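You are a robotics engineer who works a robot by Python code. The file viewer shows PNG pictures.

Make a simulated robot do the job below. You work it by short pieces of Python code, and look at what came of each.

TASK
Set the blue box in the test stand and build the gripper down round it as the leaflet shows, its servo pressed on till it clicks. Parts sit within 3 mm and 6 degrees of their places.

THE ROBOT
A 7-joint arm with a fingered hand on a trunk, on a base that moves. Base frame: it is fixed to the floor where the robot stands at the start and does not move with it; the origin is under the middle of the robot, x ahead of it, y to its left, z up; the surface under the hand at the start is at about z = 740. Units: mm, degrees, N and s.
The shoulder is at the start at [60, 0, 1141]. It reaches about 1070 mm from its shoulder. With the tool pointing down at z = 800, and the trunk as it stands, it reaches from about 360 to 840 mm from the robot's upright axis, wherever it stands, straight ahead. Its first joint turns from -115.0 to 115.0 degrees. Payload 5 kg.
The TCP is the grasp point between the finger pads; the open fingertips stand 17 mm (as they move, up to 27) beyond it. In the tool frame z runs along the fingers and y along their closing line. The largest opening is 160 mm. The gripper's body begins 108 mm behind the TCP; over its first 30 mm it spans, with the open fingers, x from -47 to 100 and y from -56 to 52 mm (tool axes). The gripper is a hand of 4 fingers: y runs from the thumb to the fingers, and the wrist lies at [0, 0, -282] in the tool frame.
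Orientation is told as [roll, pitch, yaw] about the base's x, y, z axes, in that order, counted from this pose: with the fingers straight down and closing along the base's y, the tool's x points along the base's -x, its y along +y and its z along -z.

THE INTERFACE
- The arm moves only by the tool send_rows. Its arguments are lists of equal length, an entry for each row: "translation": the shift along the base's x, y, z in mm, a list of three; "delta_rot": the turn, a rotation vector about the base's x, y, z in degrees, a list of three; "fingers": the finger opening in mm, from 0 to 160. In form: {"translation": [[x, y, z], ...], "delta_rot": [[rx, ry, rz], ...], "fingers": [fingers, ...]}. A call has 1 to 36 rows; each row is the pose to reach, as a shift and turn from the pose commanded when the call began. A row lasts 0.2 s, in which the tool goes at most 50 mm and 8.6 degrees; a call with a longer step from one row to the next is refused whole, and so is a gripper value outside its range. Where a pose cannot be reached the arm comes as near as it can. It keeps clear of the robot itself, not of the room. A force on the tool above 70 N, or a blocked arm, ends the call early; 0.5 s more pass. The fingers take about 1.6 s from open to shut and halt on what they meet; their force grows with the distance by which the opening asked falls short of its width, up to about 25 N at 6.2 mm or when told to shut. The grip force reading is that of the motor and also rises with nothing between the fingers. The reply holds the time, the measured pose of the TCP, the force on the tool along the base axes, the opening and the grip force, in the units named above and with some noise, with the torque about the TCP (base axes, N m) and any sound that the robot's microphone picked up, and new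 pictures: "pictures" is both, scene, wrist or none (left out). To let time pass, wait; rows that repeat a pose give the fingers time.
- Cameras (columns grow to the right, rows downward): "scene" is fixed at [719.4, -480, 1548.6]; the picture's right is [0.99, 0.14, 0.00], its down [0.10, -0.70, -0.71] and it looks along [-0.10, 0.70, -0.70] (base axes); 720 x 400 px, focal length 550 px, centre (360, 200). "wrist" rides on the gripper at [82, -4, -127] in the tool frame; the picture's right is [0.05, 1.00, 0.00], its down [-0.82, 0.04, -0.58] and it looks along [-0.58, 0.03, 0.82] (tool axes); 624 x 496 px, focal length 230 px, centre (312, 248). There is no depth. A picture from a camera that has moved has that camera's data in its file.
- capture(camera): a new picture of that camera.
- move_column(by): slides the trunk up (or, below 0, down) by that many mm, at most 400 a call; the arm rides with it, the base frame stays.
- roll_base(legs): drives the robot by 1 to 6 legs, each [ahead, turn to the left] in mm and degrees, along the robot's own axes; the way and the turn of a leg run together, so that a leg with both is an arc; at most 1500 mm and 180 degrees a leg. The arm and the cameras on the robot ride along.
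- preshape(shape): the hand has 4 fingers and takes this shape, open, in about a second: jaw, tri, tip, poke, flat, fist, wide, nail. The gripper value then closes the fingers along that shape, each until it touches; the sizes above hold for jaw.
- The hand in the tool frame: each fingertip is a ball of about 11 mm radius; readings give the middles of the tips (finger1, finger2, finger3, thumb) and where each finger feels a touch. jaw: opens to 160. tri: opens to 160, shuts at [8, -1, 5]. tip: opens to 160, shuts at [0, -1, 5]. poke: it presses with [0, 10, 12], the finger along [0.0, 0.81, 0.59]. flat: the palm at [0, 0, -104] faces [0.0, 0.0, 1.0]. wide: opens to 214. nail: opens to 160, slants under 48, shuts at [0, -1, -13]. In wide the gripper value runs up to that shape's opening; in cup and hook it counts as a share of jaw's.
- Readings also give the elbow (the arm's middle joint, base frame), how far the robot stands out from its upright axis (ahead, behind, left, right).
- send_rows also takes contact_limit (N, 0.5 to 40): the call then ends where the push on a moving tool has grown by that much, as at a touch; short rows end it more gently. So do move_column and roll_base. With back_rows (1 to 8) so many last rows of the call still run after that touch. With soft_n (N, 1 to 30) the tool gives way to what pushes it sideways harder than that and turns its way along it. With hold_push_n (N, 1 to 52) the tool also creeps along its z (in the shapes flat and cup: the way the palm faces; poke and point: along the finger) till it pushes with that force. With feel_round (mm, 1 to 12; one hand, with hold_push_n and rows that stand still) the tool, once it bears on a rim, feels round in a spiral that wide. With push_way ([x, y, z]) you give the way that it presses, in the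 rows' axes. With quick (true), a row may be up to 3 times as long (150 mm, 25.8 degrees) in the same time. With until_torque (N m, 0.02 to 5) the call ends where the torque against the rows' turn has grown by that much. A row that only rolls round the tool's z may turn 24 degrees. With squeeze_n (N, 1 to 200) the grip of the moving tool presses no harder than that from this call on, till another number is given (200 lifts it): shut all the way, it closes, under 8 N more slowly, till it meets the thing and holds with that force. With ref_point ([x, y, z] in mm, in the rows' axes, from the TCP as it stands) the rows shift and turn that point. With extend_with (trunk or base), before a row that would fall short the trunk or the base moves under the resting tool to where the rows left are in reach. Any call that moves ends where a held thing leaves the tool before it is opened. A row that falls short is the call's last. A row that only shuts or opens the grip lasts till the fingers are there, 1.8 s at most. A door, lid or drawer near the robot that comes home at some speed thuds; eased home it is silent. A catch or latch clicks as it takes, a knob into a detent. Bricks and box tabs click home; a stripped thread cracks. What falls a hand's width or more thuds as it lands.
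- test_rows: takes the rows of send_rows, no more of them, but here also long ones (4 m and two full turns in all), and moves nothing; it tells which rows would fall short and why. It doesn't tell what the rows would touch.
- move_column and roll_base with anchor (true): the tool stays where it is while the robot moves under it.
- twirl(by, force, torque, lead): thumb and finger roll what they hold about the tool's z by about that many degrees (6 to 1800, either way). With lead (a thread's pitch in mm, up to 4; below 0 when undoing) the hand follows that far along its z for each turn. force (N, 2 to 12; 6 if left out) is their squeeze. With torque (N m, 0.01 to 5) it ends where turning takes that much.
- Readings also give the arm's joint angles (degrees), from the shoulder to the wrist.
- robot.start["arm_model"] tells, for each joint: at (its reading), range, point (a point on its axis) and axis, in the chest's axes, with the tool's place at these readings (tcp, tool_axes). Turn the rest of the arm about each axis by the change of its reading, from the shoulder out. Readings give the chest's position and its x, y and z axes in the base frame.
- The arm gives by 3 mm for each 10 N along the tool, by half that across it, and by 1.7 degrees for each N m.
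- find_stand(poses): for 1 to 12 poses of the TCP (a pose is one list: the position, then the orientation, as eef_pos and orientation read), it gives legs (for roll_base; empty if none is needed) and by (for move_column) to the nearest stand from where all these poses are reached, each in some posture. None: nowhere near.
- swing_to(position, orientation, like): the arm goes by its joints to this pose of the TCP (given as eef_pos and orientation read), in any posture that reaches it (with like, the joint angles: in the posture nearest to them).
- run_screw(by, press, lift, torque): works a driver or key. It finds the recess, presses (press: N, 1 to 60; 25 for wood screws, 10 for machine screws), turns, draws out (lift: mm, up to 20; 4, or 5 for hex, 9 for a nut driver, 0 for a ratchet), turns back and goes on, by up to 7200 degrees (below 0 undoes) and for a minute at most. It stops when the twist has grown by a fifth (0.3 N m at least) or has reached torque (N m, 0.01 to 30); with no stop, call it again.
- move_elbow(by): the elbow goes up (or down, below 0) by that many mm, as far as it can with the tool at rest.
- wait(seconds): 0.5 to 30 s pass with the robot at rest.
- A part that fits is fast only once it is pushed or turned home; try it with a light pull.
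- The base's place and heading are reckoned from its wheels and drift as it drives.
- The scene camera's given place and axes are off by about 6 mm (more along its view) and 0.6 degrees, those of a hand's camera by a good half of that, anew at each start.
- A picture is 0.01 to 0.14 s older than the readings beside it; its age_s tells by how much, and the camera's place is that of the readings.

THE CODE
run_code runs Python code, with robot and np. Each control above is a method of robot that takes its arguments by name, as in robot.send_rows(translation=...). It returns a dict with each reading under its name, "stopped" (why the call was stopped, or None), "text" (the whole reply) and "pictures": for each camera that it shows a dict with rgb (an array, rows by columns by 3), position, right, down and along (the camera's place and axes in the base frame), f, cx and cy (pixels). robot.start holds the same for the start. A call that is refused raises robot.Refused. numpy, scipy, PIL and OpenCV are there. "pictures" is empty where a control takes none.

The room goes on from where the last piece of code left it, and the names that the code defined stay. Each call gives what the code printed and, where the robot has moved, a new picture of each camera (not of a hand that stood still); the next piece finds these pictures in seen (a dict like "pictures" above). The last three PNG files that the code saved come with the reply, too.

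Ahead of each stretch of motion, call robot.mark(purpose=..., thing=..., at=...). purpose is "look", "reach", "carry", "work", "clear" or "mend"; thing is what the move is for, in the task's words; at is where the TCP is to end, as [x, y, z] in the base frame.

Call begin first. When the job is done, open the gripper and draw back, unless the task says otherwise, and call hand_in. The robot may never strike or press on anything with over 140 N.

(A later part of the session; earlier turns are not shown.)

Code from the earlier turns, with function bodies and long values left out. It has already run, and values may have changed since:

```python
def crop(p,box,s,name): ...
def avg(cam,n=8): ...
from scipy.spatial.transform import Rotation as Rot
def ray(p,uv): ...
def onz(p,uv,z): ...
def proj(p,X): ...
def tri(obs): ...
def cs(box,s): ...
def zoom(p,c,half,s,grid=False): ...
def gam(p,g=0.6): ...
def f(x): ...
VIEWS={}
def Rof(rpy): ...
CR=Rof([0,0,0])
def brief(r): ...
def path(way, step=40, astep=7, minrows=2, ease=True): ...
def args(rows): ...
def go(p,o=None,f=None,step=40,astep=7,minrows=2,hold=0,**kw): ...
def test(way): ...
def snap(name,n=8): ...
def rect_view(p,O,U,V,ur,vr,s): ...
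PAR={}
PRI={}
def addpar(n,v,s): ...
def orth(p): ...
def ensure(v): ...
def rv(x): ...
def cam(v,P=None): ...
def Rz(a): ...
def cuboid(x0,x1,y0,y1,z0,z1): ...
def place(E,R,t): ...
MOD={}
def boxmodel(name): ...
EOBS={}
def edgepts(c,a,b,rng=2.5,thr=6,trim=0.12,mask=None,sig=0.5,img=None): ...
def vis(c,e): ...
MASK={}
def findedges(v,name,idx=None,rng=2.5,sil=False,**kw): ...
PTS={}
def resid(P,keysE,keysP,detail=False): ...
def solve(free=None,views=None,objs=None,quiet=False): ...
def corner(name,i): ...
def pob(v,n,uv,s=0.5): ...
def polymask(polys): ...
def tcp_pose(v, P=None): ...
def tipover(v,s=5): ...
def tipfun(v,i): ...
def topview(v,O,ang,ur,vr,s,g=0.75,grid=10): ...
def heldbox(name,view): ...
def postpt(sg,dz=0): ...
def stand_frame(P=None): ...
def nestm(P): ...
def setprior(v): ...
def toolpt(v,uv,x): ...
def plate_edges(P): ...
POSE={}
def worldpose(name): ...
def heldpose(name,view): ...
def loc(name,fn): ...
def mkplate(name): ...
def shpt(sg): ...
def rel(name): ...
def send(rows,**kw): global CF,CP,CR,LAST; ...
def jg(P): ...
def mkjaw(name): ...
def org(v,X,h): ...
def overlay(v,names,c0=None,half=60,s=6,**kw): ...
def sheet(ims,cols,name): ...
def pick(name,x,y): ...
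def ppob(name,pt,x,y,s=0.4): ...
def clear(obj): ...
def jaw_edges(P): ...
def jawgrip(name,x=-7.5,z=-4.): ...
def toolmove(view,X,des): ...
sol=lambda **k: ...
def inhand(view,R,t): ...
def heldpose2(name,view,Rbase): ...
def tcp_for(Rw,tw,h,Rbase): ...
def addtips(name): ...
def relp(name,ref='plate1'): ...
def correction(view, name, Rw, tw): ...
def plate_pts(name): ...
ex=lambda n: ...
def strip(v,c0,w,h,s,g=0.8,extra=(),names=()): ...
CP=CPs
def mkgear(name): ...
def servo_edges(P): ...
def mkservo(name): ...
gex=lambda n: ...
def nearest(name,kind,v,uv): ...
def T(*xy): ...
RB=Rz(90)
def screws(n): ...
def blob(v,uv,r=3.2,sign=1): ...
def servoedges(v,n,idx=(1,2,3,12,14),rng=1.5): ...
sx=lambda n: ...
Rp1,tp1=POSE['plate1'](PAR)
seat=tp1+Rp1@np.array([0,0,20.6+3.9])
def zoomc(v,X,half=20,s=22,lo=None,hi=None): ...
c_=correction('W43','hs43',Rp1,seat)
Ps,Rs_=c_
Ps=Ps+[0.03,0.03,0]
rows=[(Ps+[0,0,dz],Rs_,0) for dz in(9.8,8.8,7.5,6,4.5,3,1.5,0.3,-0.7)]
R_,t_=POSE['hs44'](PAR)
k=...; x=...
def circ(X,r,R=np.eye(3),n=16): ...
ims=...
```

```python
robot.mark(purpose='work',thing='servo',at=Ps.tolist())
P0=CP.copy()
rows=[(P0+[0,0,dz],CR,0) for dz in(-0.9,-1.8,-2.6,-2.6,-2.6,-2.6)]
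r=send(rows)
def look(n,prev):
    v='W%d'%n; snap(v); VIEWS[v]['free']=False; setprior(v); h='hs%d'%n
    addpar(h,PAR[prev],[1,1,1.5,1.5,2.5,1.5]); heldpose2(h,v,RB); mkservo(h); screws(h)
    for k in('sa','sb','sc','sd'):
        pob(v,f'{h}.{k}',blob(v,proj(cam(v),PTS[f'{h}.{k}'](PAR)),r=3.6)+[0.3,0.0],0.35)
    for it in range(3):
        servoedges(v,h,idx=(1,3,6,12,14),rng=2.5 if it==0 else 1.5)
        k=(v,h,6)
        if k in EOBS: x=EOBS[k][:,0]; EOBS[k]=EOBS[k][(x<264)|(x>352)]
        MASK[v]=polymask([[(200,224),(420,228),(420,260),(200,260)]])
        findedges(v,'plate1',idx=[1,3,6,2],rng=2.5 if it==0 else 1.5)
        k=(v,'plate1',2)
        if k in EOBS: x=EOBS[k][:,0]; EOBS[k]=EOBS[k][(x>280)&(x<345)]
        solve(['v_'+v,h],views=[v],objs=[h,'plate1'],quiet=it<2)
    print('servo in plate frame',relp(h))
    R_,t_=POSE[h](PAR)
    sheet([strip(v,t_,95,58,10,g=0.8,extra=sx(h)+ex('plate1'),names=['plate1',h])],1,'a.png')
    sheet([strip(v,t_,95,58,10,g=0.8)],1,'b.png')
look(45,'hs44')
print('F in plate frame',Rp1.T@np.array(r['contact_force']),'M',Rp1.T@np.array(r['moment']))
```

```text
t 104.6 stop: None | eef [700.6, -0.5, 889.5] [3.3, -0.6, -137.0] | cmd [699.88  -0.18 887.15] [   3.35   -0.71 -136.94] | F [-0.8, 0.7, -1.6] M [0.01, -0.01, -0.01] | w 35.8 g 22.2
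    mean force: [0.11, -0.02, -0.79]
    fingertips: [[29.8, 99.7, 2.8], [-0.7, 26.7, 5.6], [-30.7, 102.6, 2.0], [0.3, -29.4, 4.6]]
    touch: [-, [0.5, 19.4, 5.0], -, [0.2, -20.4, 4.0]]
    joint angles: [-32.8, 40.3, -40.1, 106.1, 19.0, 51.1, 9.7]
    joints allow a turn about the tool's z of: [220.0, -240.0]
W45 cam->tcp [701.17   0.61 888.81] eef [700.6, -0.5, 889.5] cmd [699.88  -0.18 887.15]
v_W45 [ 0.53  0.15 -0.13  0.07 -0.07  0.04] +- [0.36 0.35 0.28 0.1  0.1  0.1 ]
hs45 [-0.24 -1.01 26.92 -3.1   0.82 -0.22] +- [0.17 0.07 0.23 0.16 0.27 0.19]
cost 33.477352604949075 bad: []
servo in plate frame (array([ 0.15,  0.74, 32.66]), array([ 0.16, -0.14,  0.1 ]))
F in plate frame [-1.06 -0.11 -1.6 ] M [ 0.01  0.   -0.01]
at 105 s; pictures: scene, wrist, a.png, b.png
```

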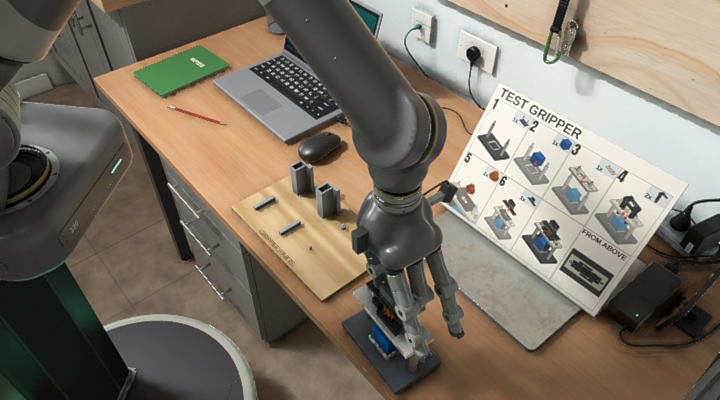

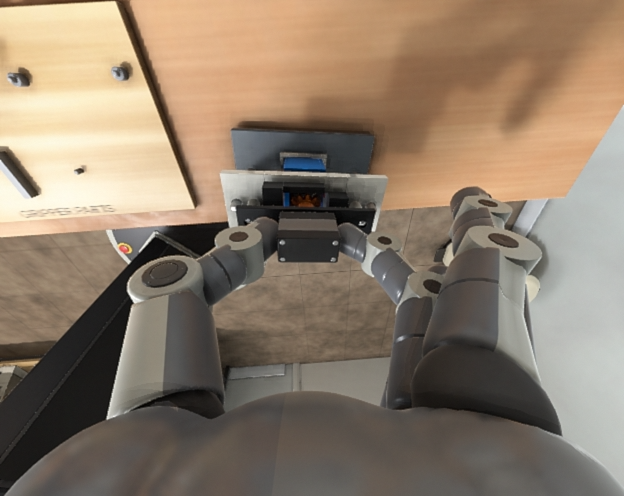

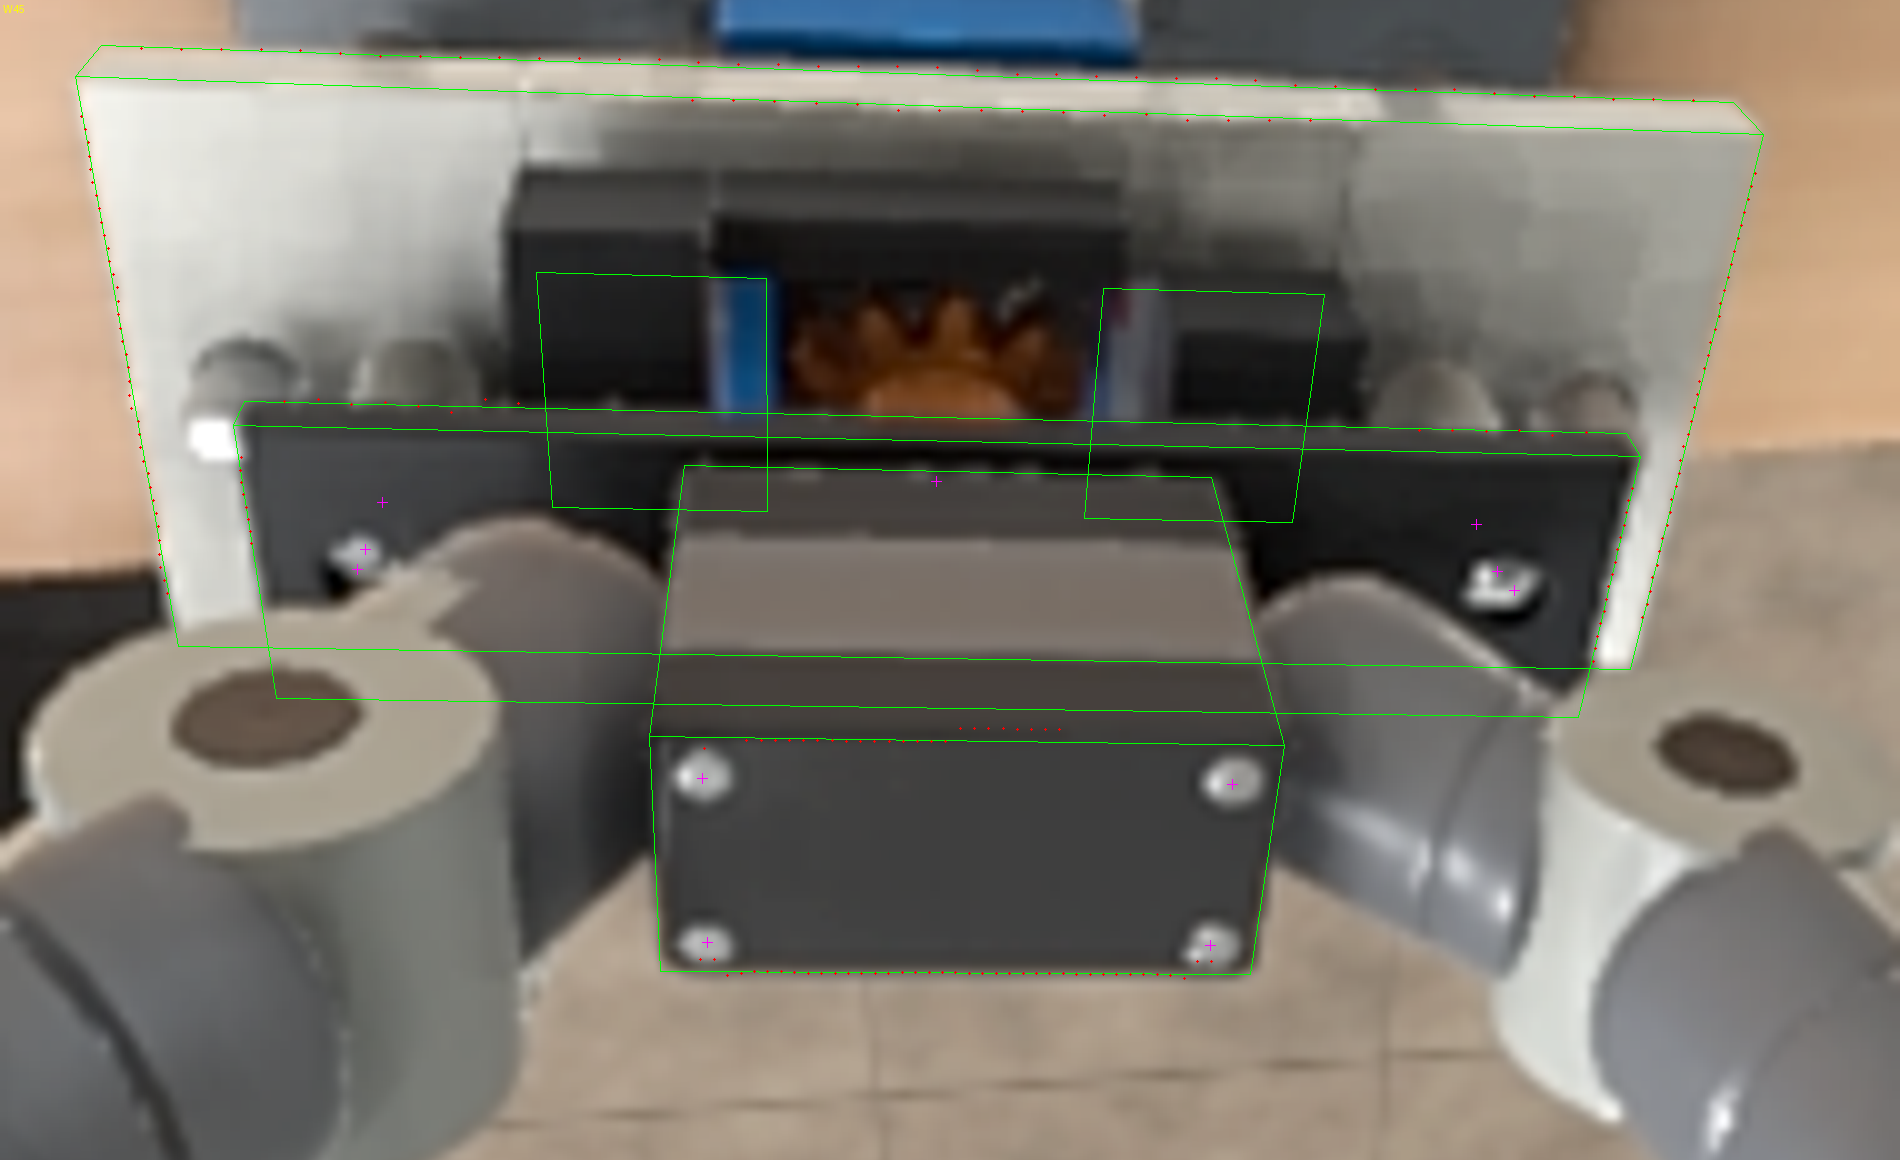

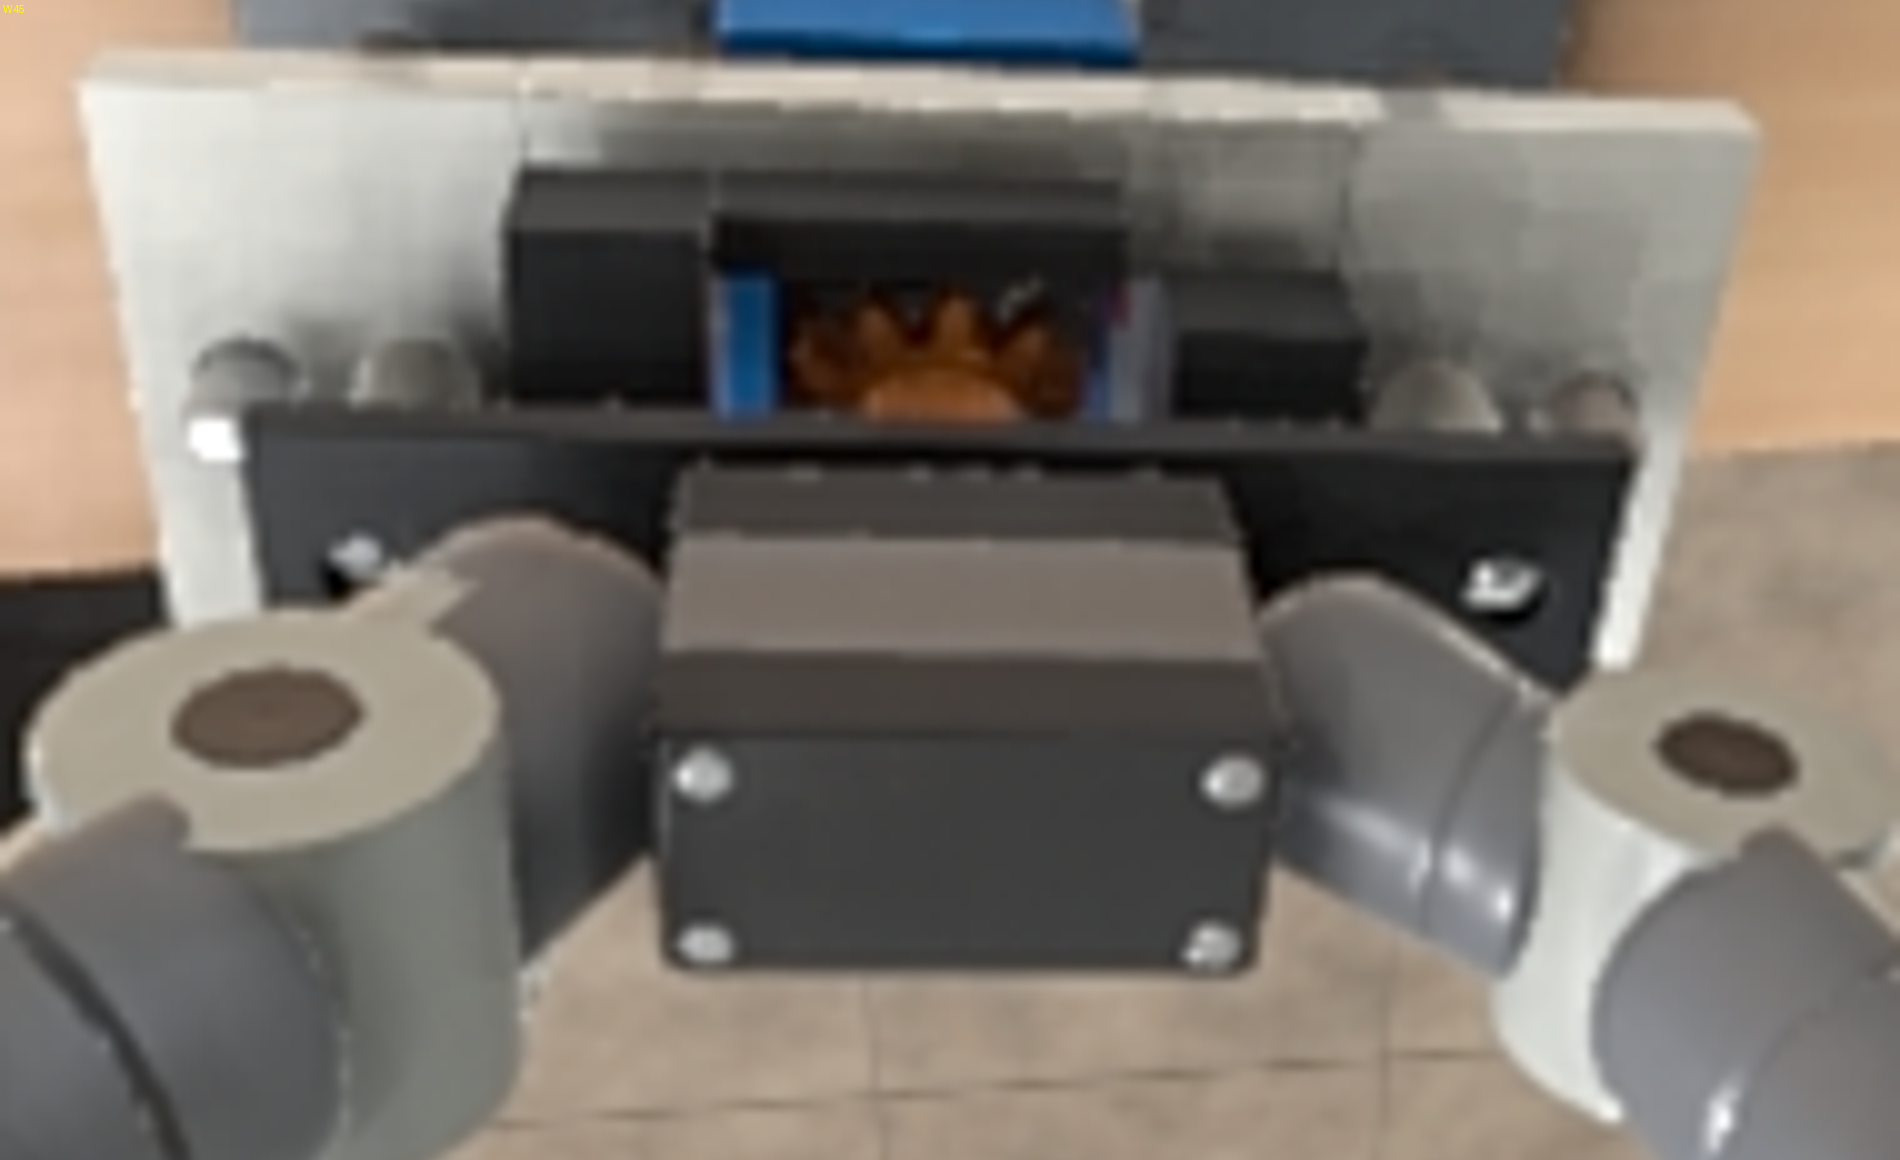

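```python
P0=CP.copy(); dv=Rp1@np.array([-0.1,-0.4,0])
rows=[(P0+dv*min(1,k/2)+[0,0,-1.3*k],CR,0) for k in range(1,10)]
r=send(rows,contact_limit=8)
look(46,'hs45')
print('F in plate frame',Rp1.T@np.array(r['contact_force']),'M',Rp1.T@np.array(r['moment']))
```

```text
t 106.7 stop: stopped in row 8: the force on the tool changed by as much as was asked; the commanded pose now lies on the row's line, as far along as the tool got | eef [701.1, -0.8, 884.2] [3.3, -0.6, -137.0] | cmd [699.52  -0.38 884.2 ] [   3.35   -0.71 -136.94] | F [-0.1, 0.5, 1.7] M [0.02, -0.02, 0.01] | w 36.5 g 22.1
    fingertips: [[29.8, 99.7, 2.8], [-0.2, 27.9, 4.5], [-30.7, 102.6, 2.0], [0.3, -29.4, 4.6]]
    touch: [-, [0.4, 20.4, 4.9], -, [0.2, -20.5, 3.4]]
    joint angles: [-32.5, 40.7, -39.7, 106.2, 19.5, 50.4, 9.7]
    joints allow a turn about the tool's z of: [220.0, -240.0]
    heard: snap
    stopped in row 8: the force on the tool changed by as much as was asked; the commanded pose now lies on the row's line, as far along as the tool got
W46 cam->tcp [700.77  -1.19 883.21] eef [701.1, -0.8, 884.2] cmd [699.52  -0.38 884.2 ]
v_W46 [-0.83  0.45  0.48  0.03  0.14 -0.03] +- [0.35 0.35 0.27 0.1  0.1  0.1 ]
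hs46 [ 0.21 -0.95 26.54 -3.28  1.97 -0.43] +- [0.17 0.07 0.23 0.16 0.26 0.19]
cost 41.470612892204855 bad: [(('W46', 'plate1', 6), np.float64(0.62))]
servo in plate frame (array([-0.02, -1.35, 28.16]), array([ 1.24,  0.08, -0.08]))
F in plate frame [-0.44  0.27  1.7 ] M [0.03 0.   0.01]
at 107 s; pictures: scene, wrist, a.png, b.png
```

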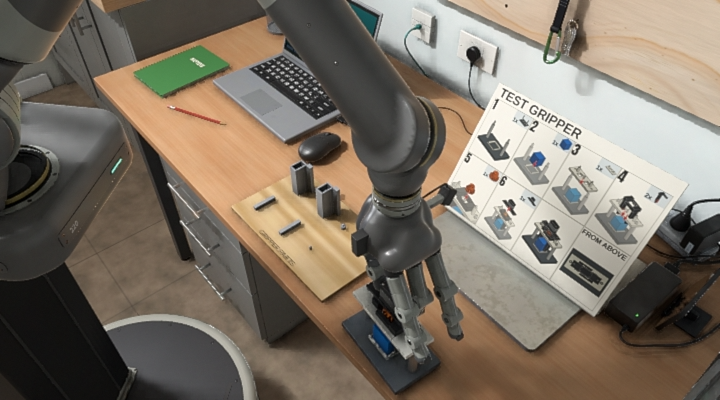

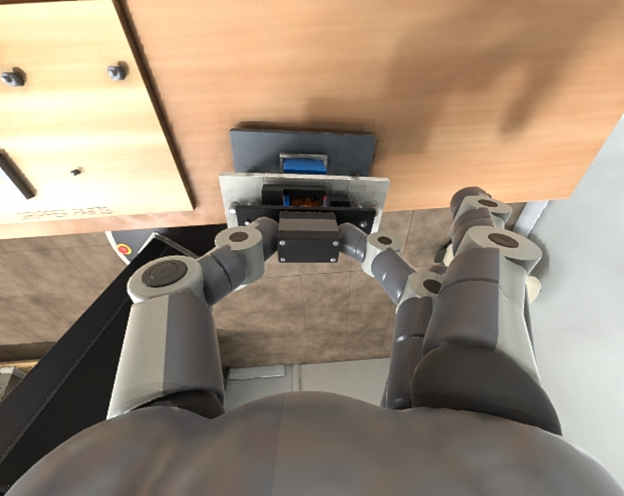

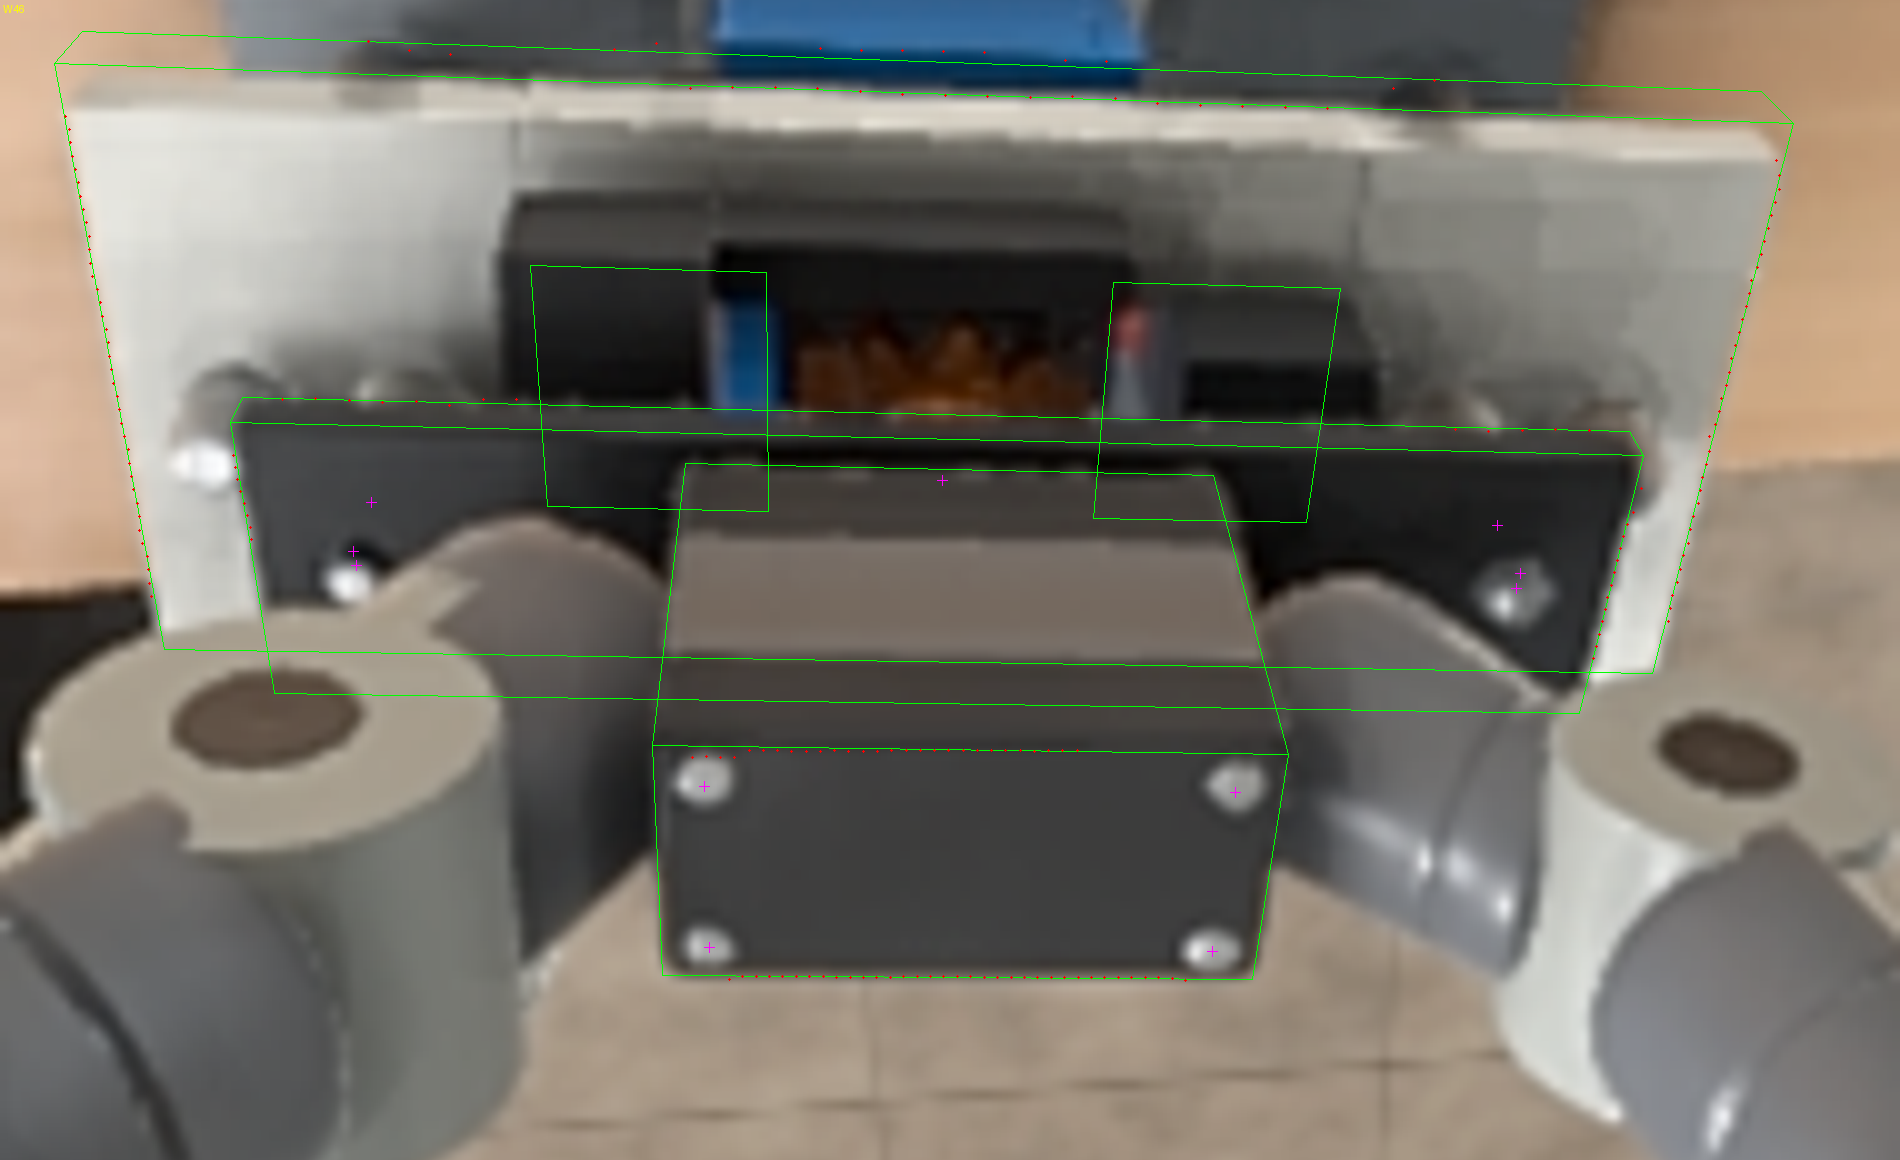

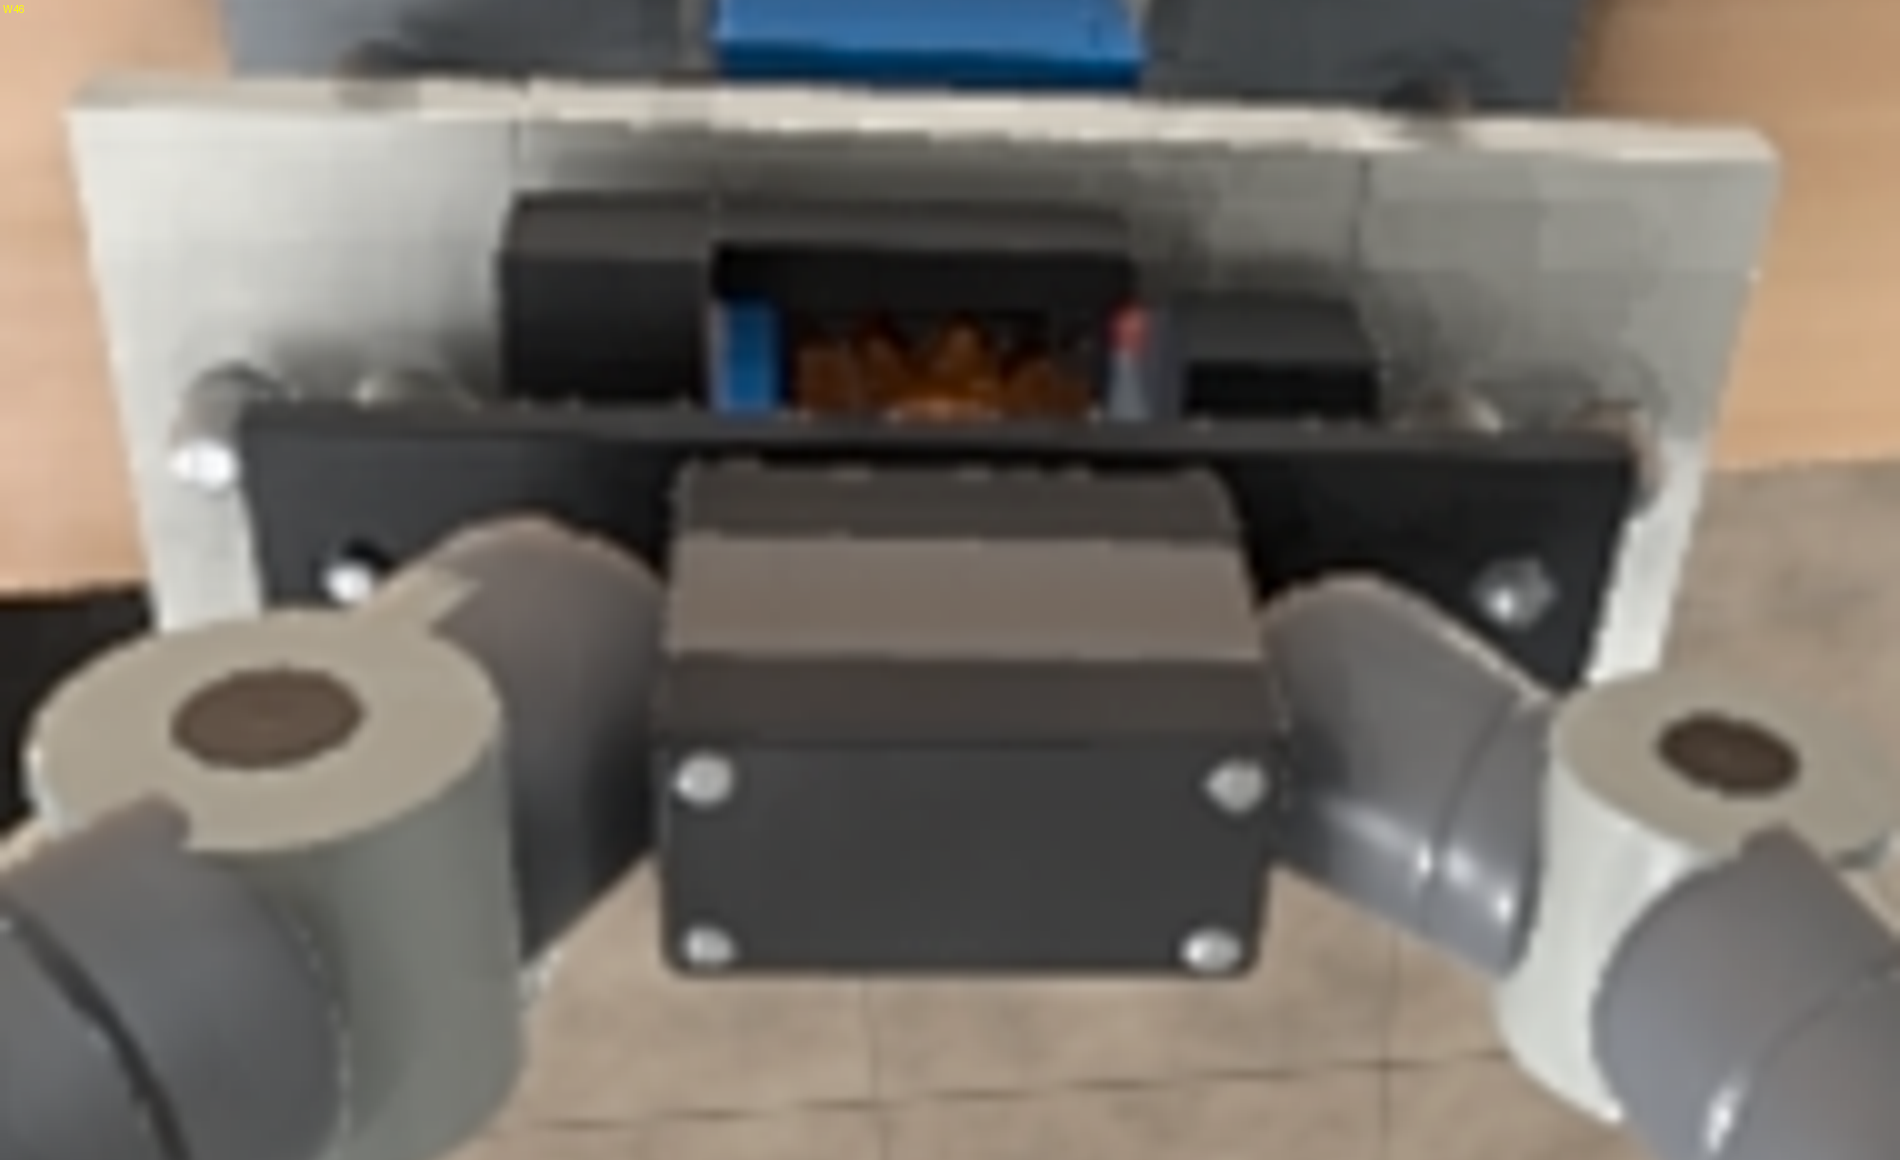

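```python
v='W46'; h='hs46'
for k in [k for k in EOBS if k[:2]==(v,'plate1')]: del EOBS[k]
ppob('b.png','plate1.3',67,110,0.4); ppob('b.png','plate1.2',1778,159,0.4); ppob('b.png','posts.1',207,465,0.4)
for k,xy in dict(sa=(705,779),sb=(1235,785),sc=(707,946),sd=(1211,950)).items(): ppob('b.png','hs46.'+k,*xy,0.25)
PRI['v_W46']=(PRI['v_W46'][0],np.array([1,1,1,.15,.15,.15]))
solve(['v_W46'],views=[v],objs=['plate1','posts'])
for it in range(2):
    servoedges(v,h,idx=(1,3,6,12),rng=1.5)
    k=(v,h,6); x=EOBS[k][:,0]; EOBS[k]=EOBS[k][(x<264)|(x>352)]
    MASK[v]=polymask([[(200,224),(420,228),(420,260),(200,260)]])
    findedges(v,'plate1',idx=[1,3,6,2],rng=1.4)
    k=(v,'plate1',2); x=EOBS[k][:,0]; EOBS[k]=EOBS[k][(x>280)&(x<345)]
    solve(['v_'+v,h],views=[v],objs=[h,'plate1','posts'],quiet=it<1)
print('servo in plate frame',relp(h))
R_,t_=POSE[h](PAR)
sheet([strip(v,t_,95,88,8,g=0.8,extra=sx(h)+ex('plate1'),names=['plate1',h,'stand'])],1,'a.png')
sheet([overlay(vv,[],c0=[700.9,-0.4,825],half=45,s=10,g=0.7) for vv in('S_W43','S_W46')],2,'c.png')
```

```text
v_W46 [ 1.03  1.73  0.67  0.13 -0.04  0.01] +- [0.51 0.5  0.56 0.13 0.13 0.12]
cost 18.702956845581788 bad: [(('W46', 'plate1.3'), array([-1.28, -0.98]))]
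v_W46 [ 0.91  2.15  0.8   0.16 -0.01 -0.01] +- [0.47 0.46 0.3  0.13 0.13 0.1 ]
hs46 [ 0.16 -0.99 26.38 -3.25  1.19 -0.46] +- [0.17 0.06 0.23 0.13 0.29 0.17]
cost 40.876723681530805 bad: [(('W46', 'posts.1'), array([1.42, 0.79]))]
servo in plate frame (array([-0.06,  1.57, 28.36]), array([ 0.65,  0.02, -0.11]))
at 107 s; pictures: a.png, c.png
```

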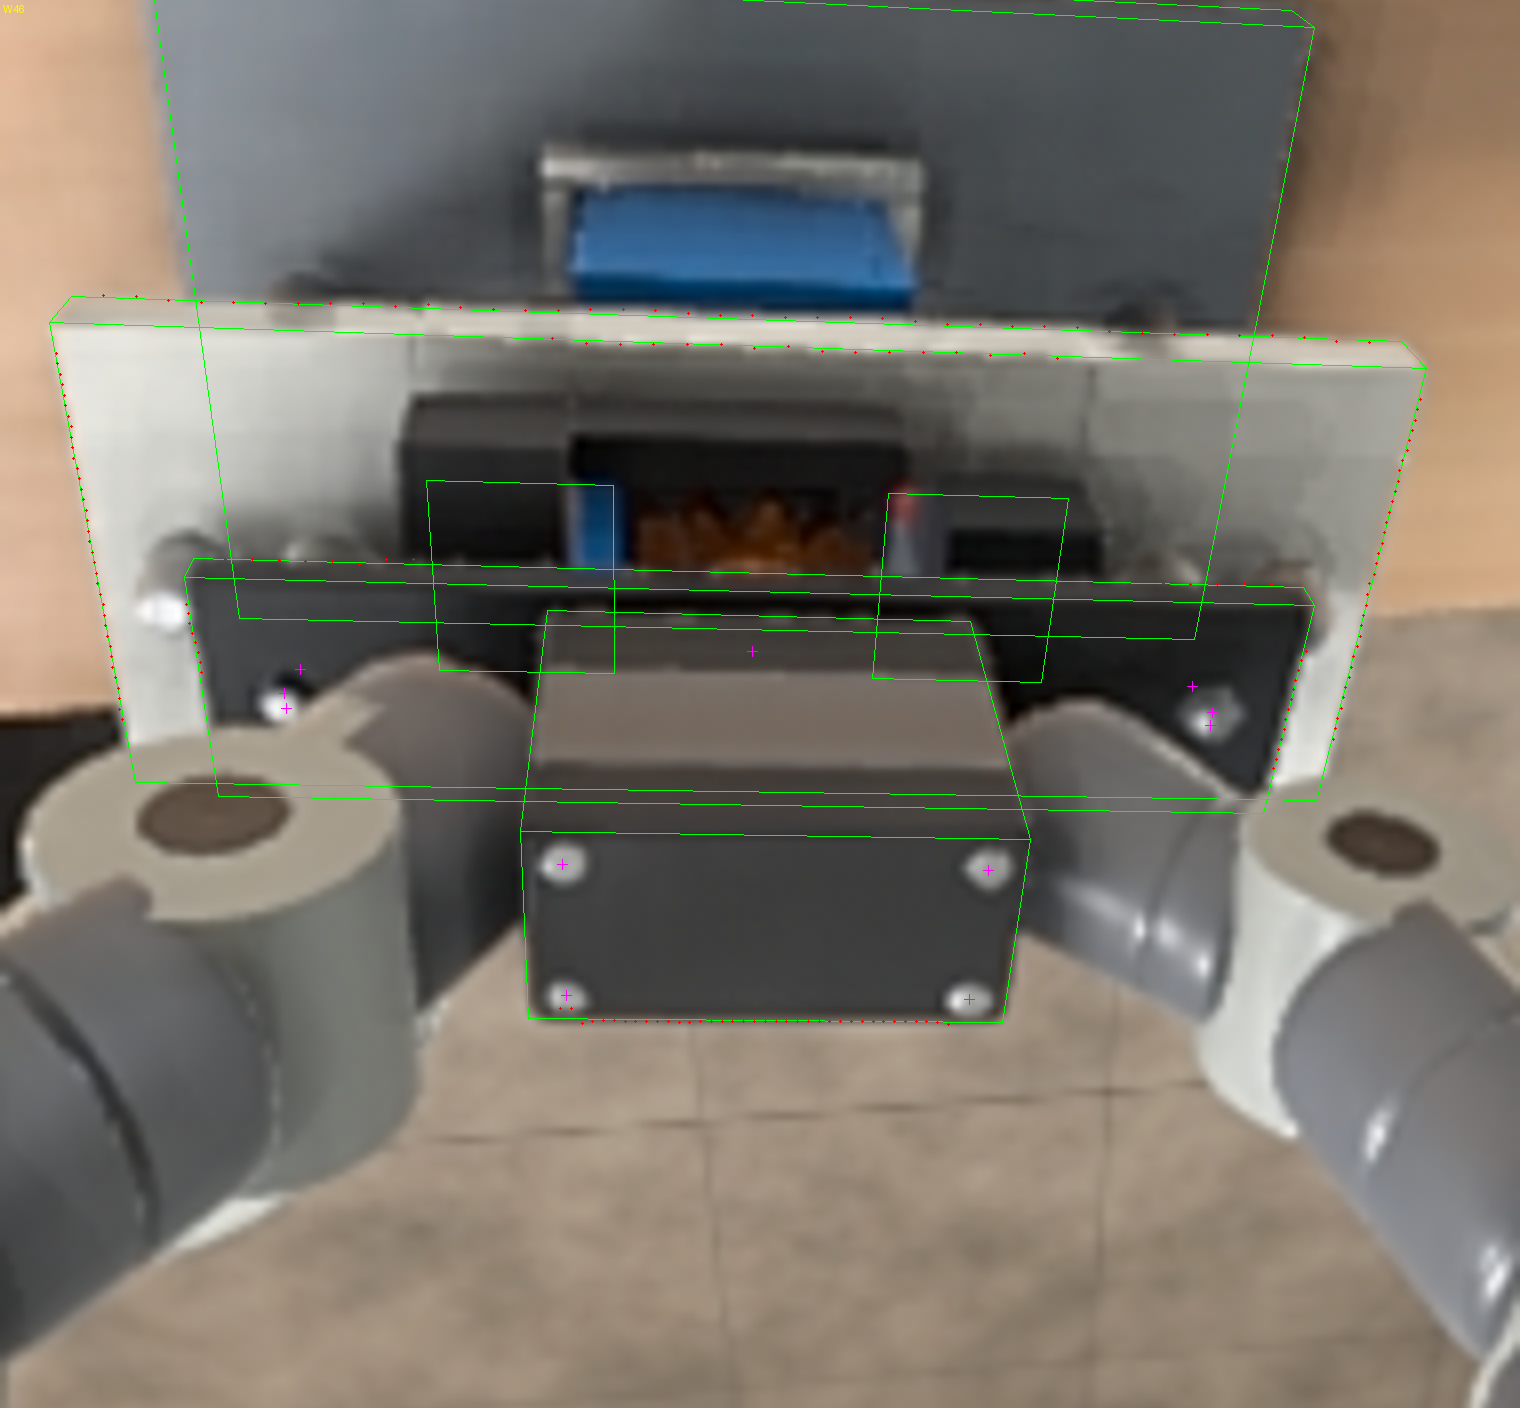

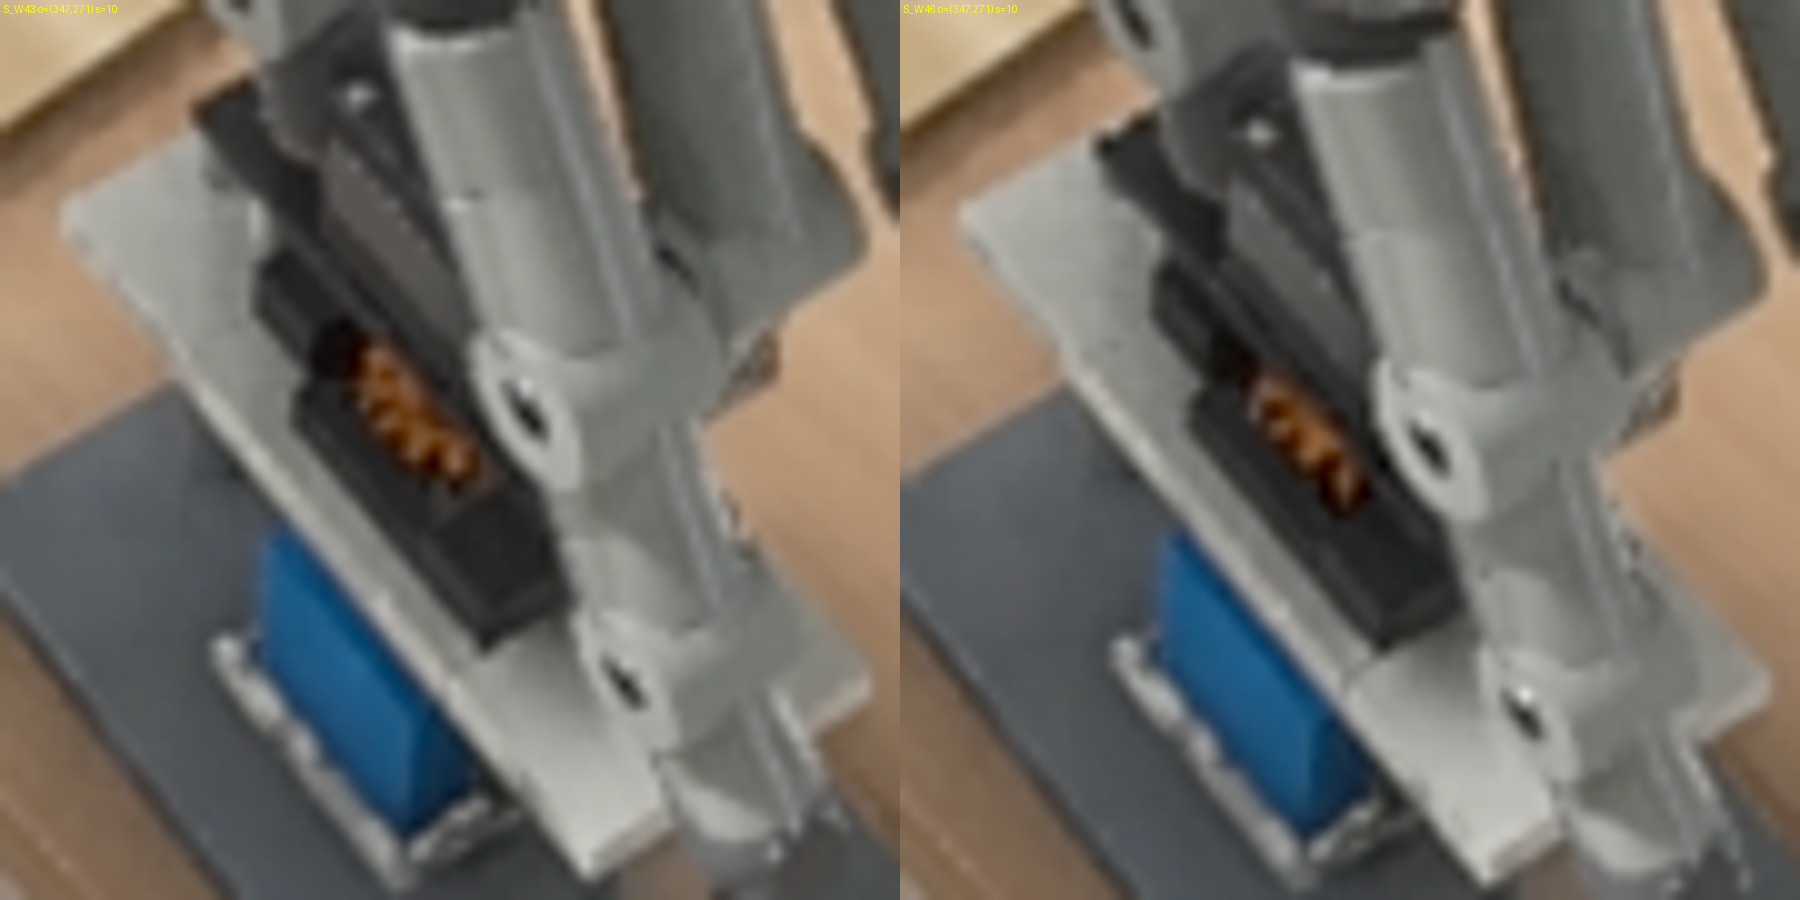

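```python
import cv2
print(PAR['stand']); 
for i,e in enumerate(MOD['stand'](PAR)[:4]): print(i,e[0],e[1])
def track(v0,v1,pts,w=7):
    a=cv2.cvtColor(np.ascontiguousarray(cam(v0)['rgb']).astype(np.uint8),cv2.COLOR_RGB2GRAY); b=cv2.cvtColor(np.ascontiguousarray(cam(v1)['rgb']).astype(np.uint8),cv2.COLOR_RGB2GRAY)
    p0=np.float32([p[0] for p in pts])-0.5; X=[onz(cam(v0),np.array(p[0],float),p[1]) for p in pts]
    g=np.float32([proj(cam(v1),x) for x in X])-0.5
    p1,st,er=cv2.calcOpticalFlowPyrLK(a,b,p0,g.copy(),winSize=(2*w+1,2*w+1),maxLevel=0,flags=cv2.OPTFLOW_USE_INITIAL_FLOW,criteria=(3,50,0.001))
    return X,p1+0.5,er.ravel()
zs=MOD['stand'](PAR)[0][0][2]
pts=[((125,74),755),((27,79),755),((84,171),750),((199,209),746.7),((130,6),746.7),((234,131),zs),((375,137),zs),((282,154),zs+6),((328,156),zs+6),((570,196),739.2),((40,195),755),((126,250),300),((30,214),746.7),((112,209),746.7)]
for v in('W44','W45','W46'):
    X,p1,er=track('W43',v,[p for p in pts if p[1]>700])
    for i,(x,p) in enumerate(zip(X,p1)):
        PTS[f'fix.{i}']=(lambda P,x=x:x); pob(v,f'fix.{i}',p,0.25)
    old=PAR['v_'+v].copy(); solve(['v_'+v],views=[v],objs=['fix']); print('  was',old)
    n='pl'+v[1:]; addpar(n,[0,0,0,0,0,0],[.5,.6,.3,2,.1,.3])
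    def pose(P,n=n):
        R=Rp1@rv(P[n][3:]); piv=np.array([0,0,-8.]); return R, tp1+Rp1@(P[n][:3]+piv)-R@piv
    POSE[n]=pose
    MOD[n]=(lambda P,n=n: [tuple([POSE[n](P)[0]@Rp1.T@(q-tp1)+POSE[n](P)[1] for q in e[:2]])+tuple(e[2:]) for e in MOD['plate1'](P)])
    for k in [k for k in EOBS if k[:2]==(v,'plate1')]: EOBS[(v,n,k[2])]=EOBS[k]
    solve([n],views=[v],objs=[n]); h='hs'+v[1:]
    print(v,'servo rel. old plate',relp(h),'rel. this plate',relp(h,n))
```

```text
[701.1   -1.03 751.38 -47.27 149.26  89.61  11.57]
0 [617.55  23.39 751.38] [718.83 -86.25 751.38]
1 [718.83 -86.25 751.38] [784.65 -25.44 751.38]
2 [784.65 -25.44 751.38] [683.37  84.2  751.38]
3 [683.37  84.2  751.38] [617.55  23.39 751.38]
v_W44 [ 0.41  0.14  0.6   0.23 -0.08  0.01] +- [0.28 0.3  0.17 0.05 0.05 0.02]
cost 38.52001235855827 bad: [(('W44', 'fix.4'), array([-1.01, -1.39]))]
  was [ 0.67  0.88  0.62  0.06 -0.04  0.04]
pl44 [-0.01 -0.08 -0.27  0.86  0.01 -0.02] +- [0.1  0.2  0.2  0.78 0.1  0.15]
cost 9.22110062472601 bad: []
W44 servo rel. old plate (array([ 0.09, -0.02, 33.56]), array([ 0.21, -0.12,  0.09])) rel. this plate (array([ 0.09,  0.7 , 33.83]), array([-0.65, -0.13,  0.1 ]))
v_W45 [-0.09  0.42  0.66 -0.04 -0.22  0.09] +- [0.27 0.29 0.16 0.05 0.05 0.02]
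cost 23.743688306836788 bad: []
  was [ 0.53  0.15 -0.13  0.07 -0.07  0.04]
pl45 [ 0.13  0.01  0.37  1.38 -0.01 -0.03] +- [0.1  0.2  0.21 0.79 0.1  0.15]
cost 10.871224196625311 bad: []
W45 servo rel. old plate (array([ 0.09,  0.58, 33.43]), array([ 0.2 , -0.32,  0.16])) rel. this plate (array([-0.03,  1.56, 33.04]), array([-1.18, -0.31,  0.19]))
v_W46 [-0.33  0.69  0.45  0.19 -0.11 -0.08] +- [0.31 0.33 0.18 0.06 0.06 0.03]
cost 28.9724022157247 bad: [(('W46', 'fix.4'), array([-1.33,  0.51]))]
  was [ 0.91  2.15  0.8   0.16 -0.01 -0.01]
pl46 [ 0.27 -1.22 -0.23  1.3   0.   -0.08] +- [0.1  0.2  0.2  0.79 0.1  0.15]
cost 14.297976227838667 bad: []
W46 servo rel. old plate (array([ 0.16, -0.1 , 27.88]), array([ 0.75, -0.01, -0.19])) rel. this plate (array([-0.11,  1.93, 28.08]), array([-0.55, -0.02, -0.1 ]))
at 107 s; pictures: none, as the robot has not moved
```

```python
P0=CP.copy(); R0_=CR; dv=Rp1@np.array([0,1.1,0]); du=Rp1[:,0]
rows=[]
for k in range(1,10):
    a=min(1,k/2); rows.append((P0+dv*a+[0,0,-1.2*k],Rot.from_rotvec(np.radians(-0.7*a)*du)*R0_,0))
r=send(rows,contact_limit=17)
print('F in plate frame',Rp1.T@np.array(r['contact_force']),'M',Rp1.T@np.array(r['moment']))
snap('W47'); VIEWS['W47']['free']=False; setprior('W47')
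sheet([strip(v,np.array([305.,212.]),95,48,10,g=0.8) for v in('W46','W47')],1,'b.png')
```

```text
t 108.8 stop: stopped in row 8: the force on the tool changed by as much as was asked; the commanded pose now lies on the row's line, as far along as the tool got | eef [701.3, -0.5, 884.0] [3.4, -1.3, -137.0] | cmd [699.73  -0.18 883.57] [   3.34   -1.06 -136.94] | F [0.1, 0.0, 4.2] M [-0.02, -0.02, -0.02] | w 36.5 g 21.7
    fingertips: [[29.8, 99.7, 2.8], [-0.2, 27.9, 4.5], [-30.7, 102.6, 2.0], [-0.1, -29.2, 3.1]]
    touch: [-, [-0.6, 20.5, 4.0], -, [-0.1, -20.7, 3.6]]
    joint angles: [-32.9, 41.1, -40.0, 105.8, 18.7, 51.0, 10.3]
    joints allow a turn about the tool's z of: [220.0, -240.0]
    stopped in row 8: the force on the tool changed by as much as was asked; the commanded pose now lies on the row's line, as far along as the tool got
F in plate frame [0.07 0.07 4.2 ] M [ 0.   -0.03 -0.02]
W47 cam->tcp [701.7    0.7  883.35] eef [701.3, -0.5, 884.0] cmd [699.73  -0.18 883.57]
at 109 s; pictures: scene, wrist, b.png
```

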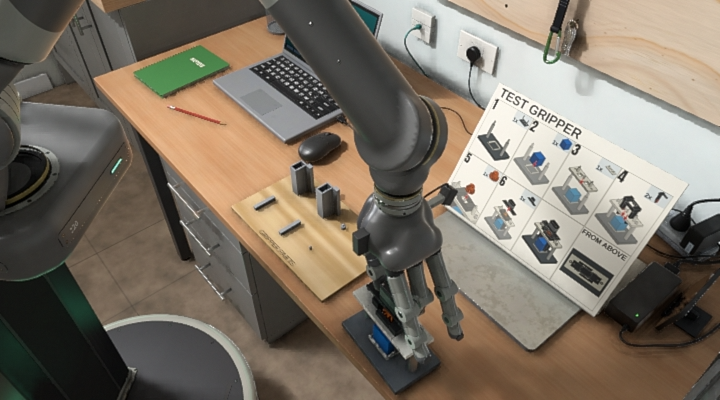

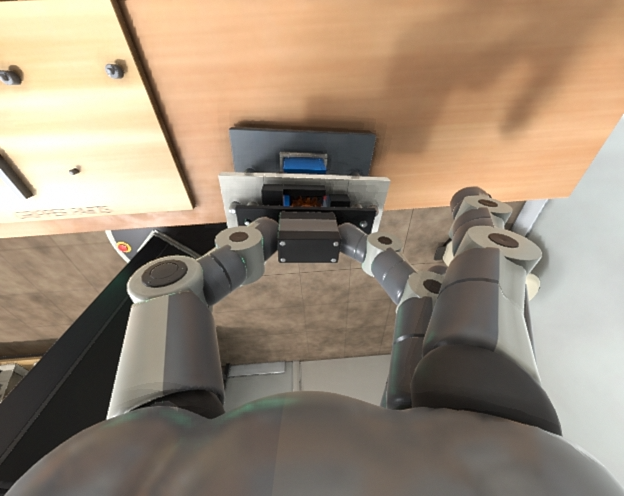

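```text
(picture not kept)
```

```python
P0=CP.copy()
rows=[(P0+[0,0,dz],CR,0) for dz in(1.5,3,4.2,5.2,5.2,5.2,5.2)]
r=send(rows,contact_limit=9)
snap('W48'); VIEWS['W48']['free']=False; setprior('W48')
sheet([strip(v,np.array([305.,212.]),95,48,10,g=0.8) for v in('W47','W48')],1,'b.png')
sheet([overlay(vv,[],c0=[700.9,-0.4,825],half=45,s=10,g=0.7) for vv in('S_W47','S_W48')],2,'c.png')
```

```text
t 110.3 stop: None | eef [700.7, 0.7, 886.4] [3.4, -1.3, -137.0] | cmd [699.73  -0.18 888.77] [   3.34   -1.06 -136.94] | F [-0.3, 0.0, -1.0] M [0.03, -0.02, 0.04] | w 36.4 g 22.0
    mean force: [0.2, 0.02, -1.58]
    fingertips: [[29.8, 99.7, 2.8], [-0.2, 27.9, 4.5], [-30.7, 102.6, 2.0], [0.3, -28.7, 3.7]]
    touch: [-, [-0.4, 20.3, 4.8], -, [-0.2, -19.8, 4.1]]
    joint angles: [-33.1, 40.8, -40.2, 105.8, 18.3, 51.4, 10.5]
    joints allow a turn about the tool's z of: [220.0, -240.0]
W48 cam->tcp [701.3    0.5  887.05] eef [700.7, 0.7, 886.4] cmd [699.73  -0.18 888.77]
at 110 s; pictures: scene, wrist, b.png, c.png
```

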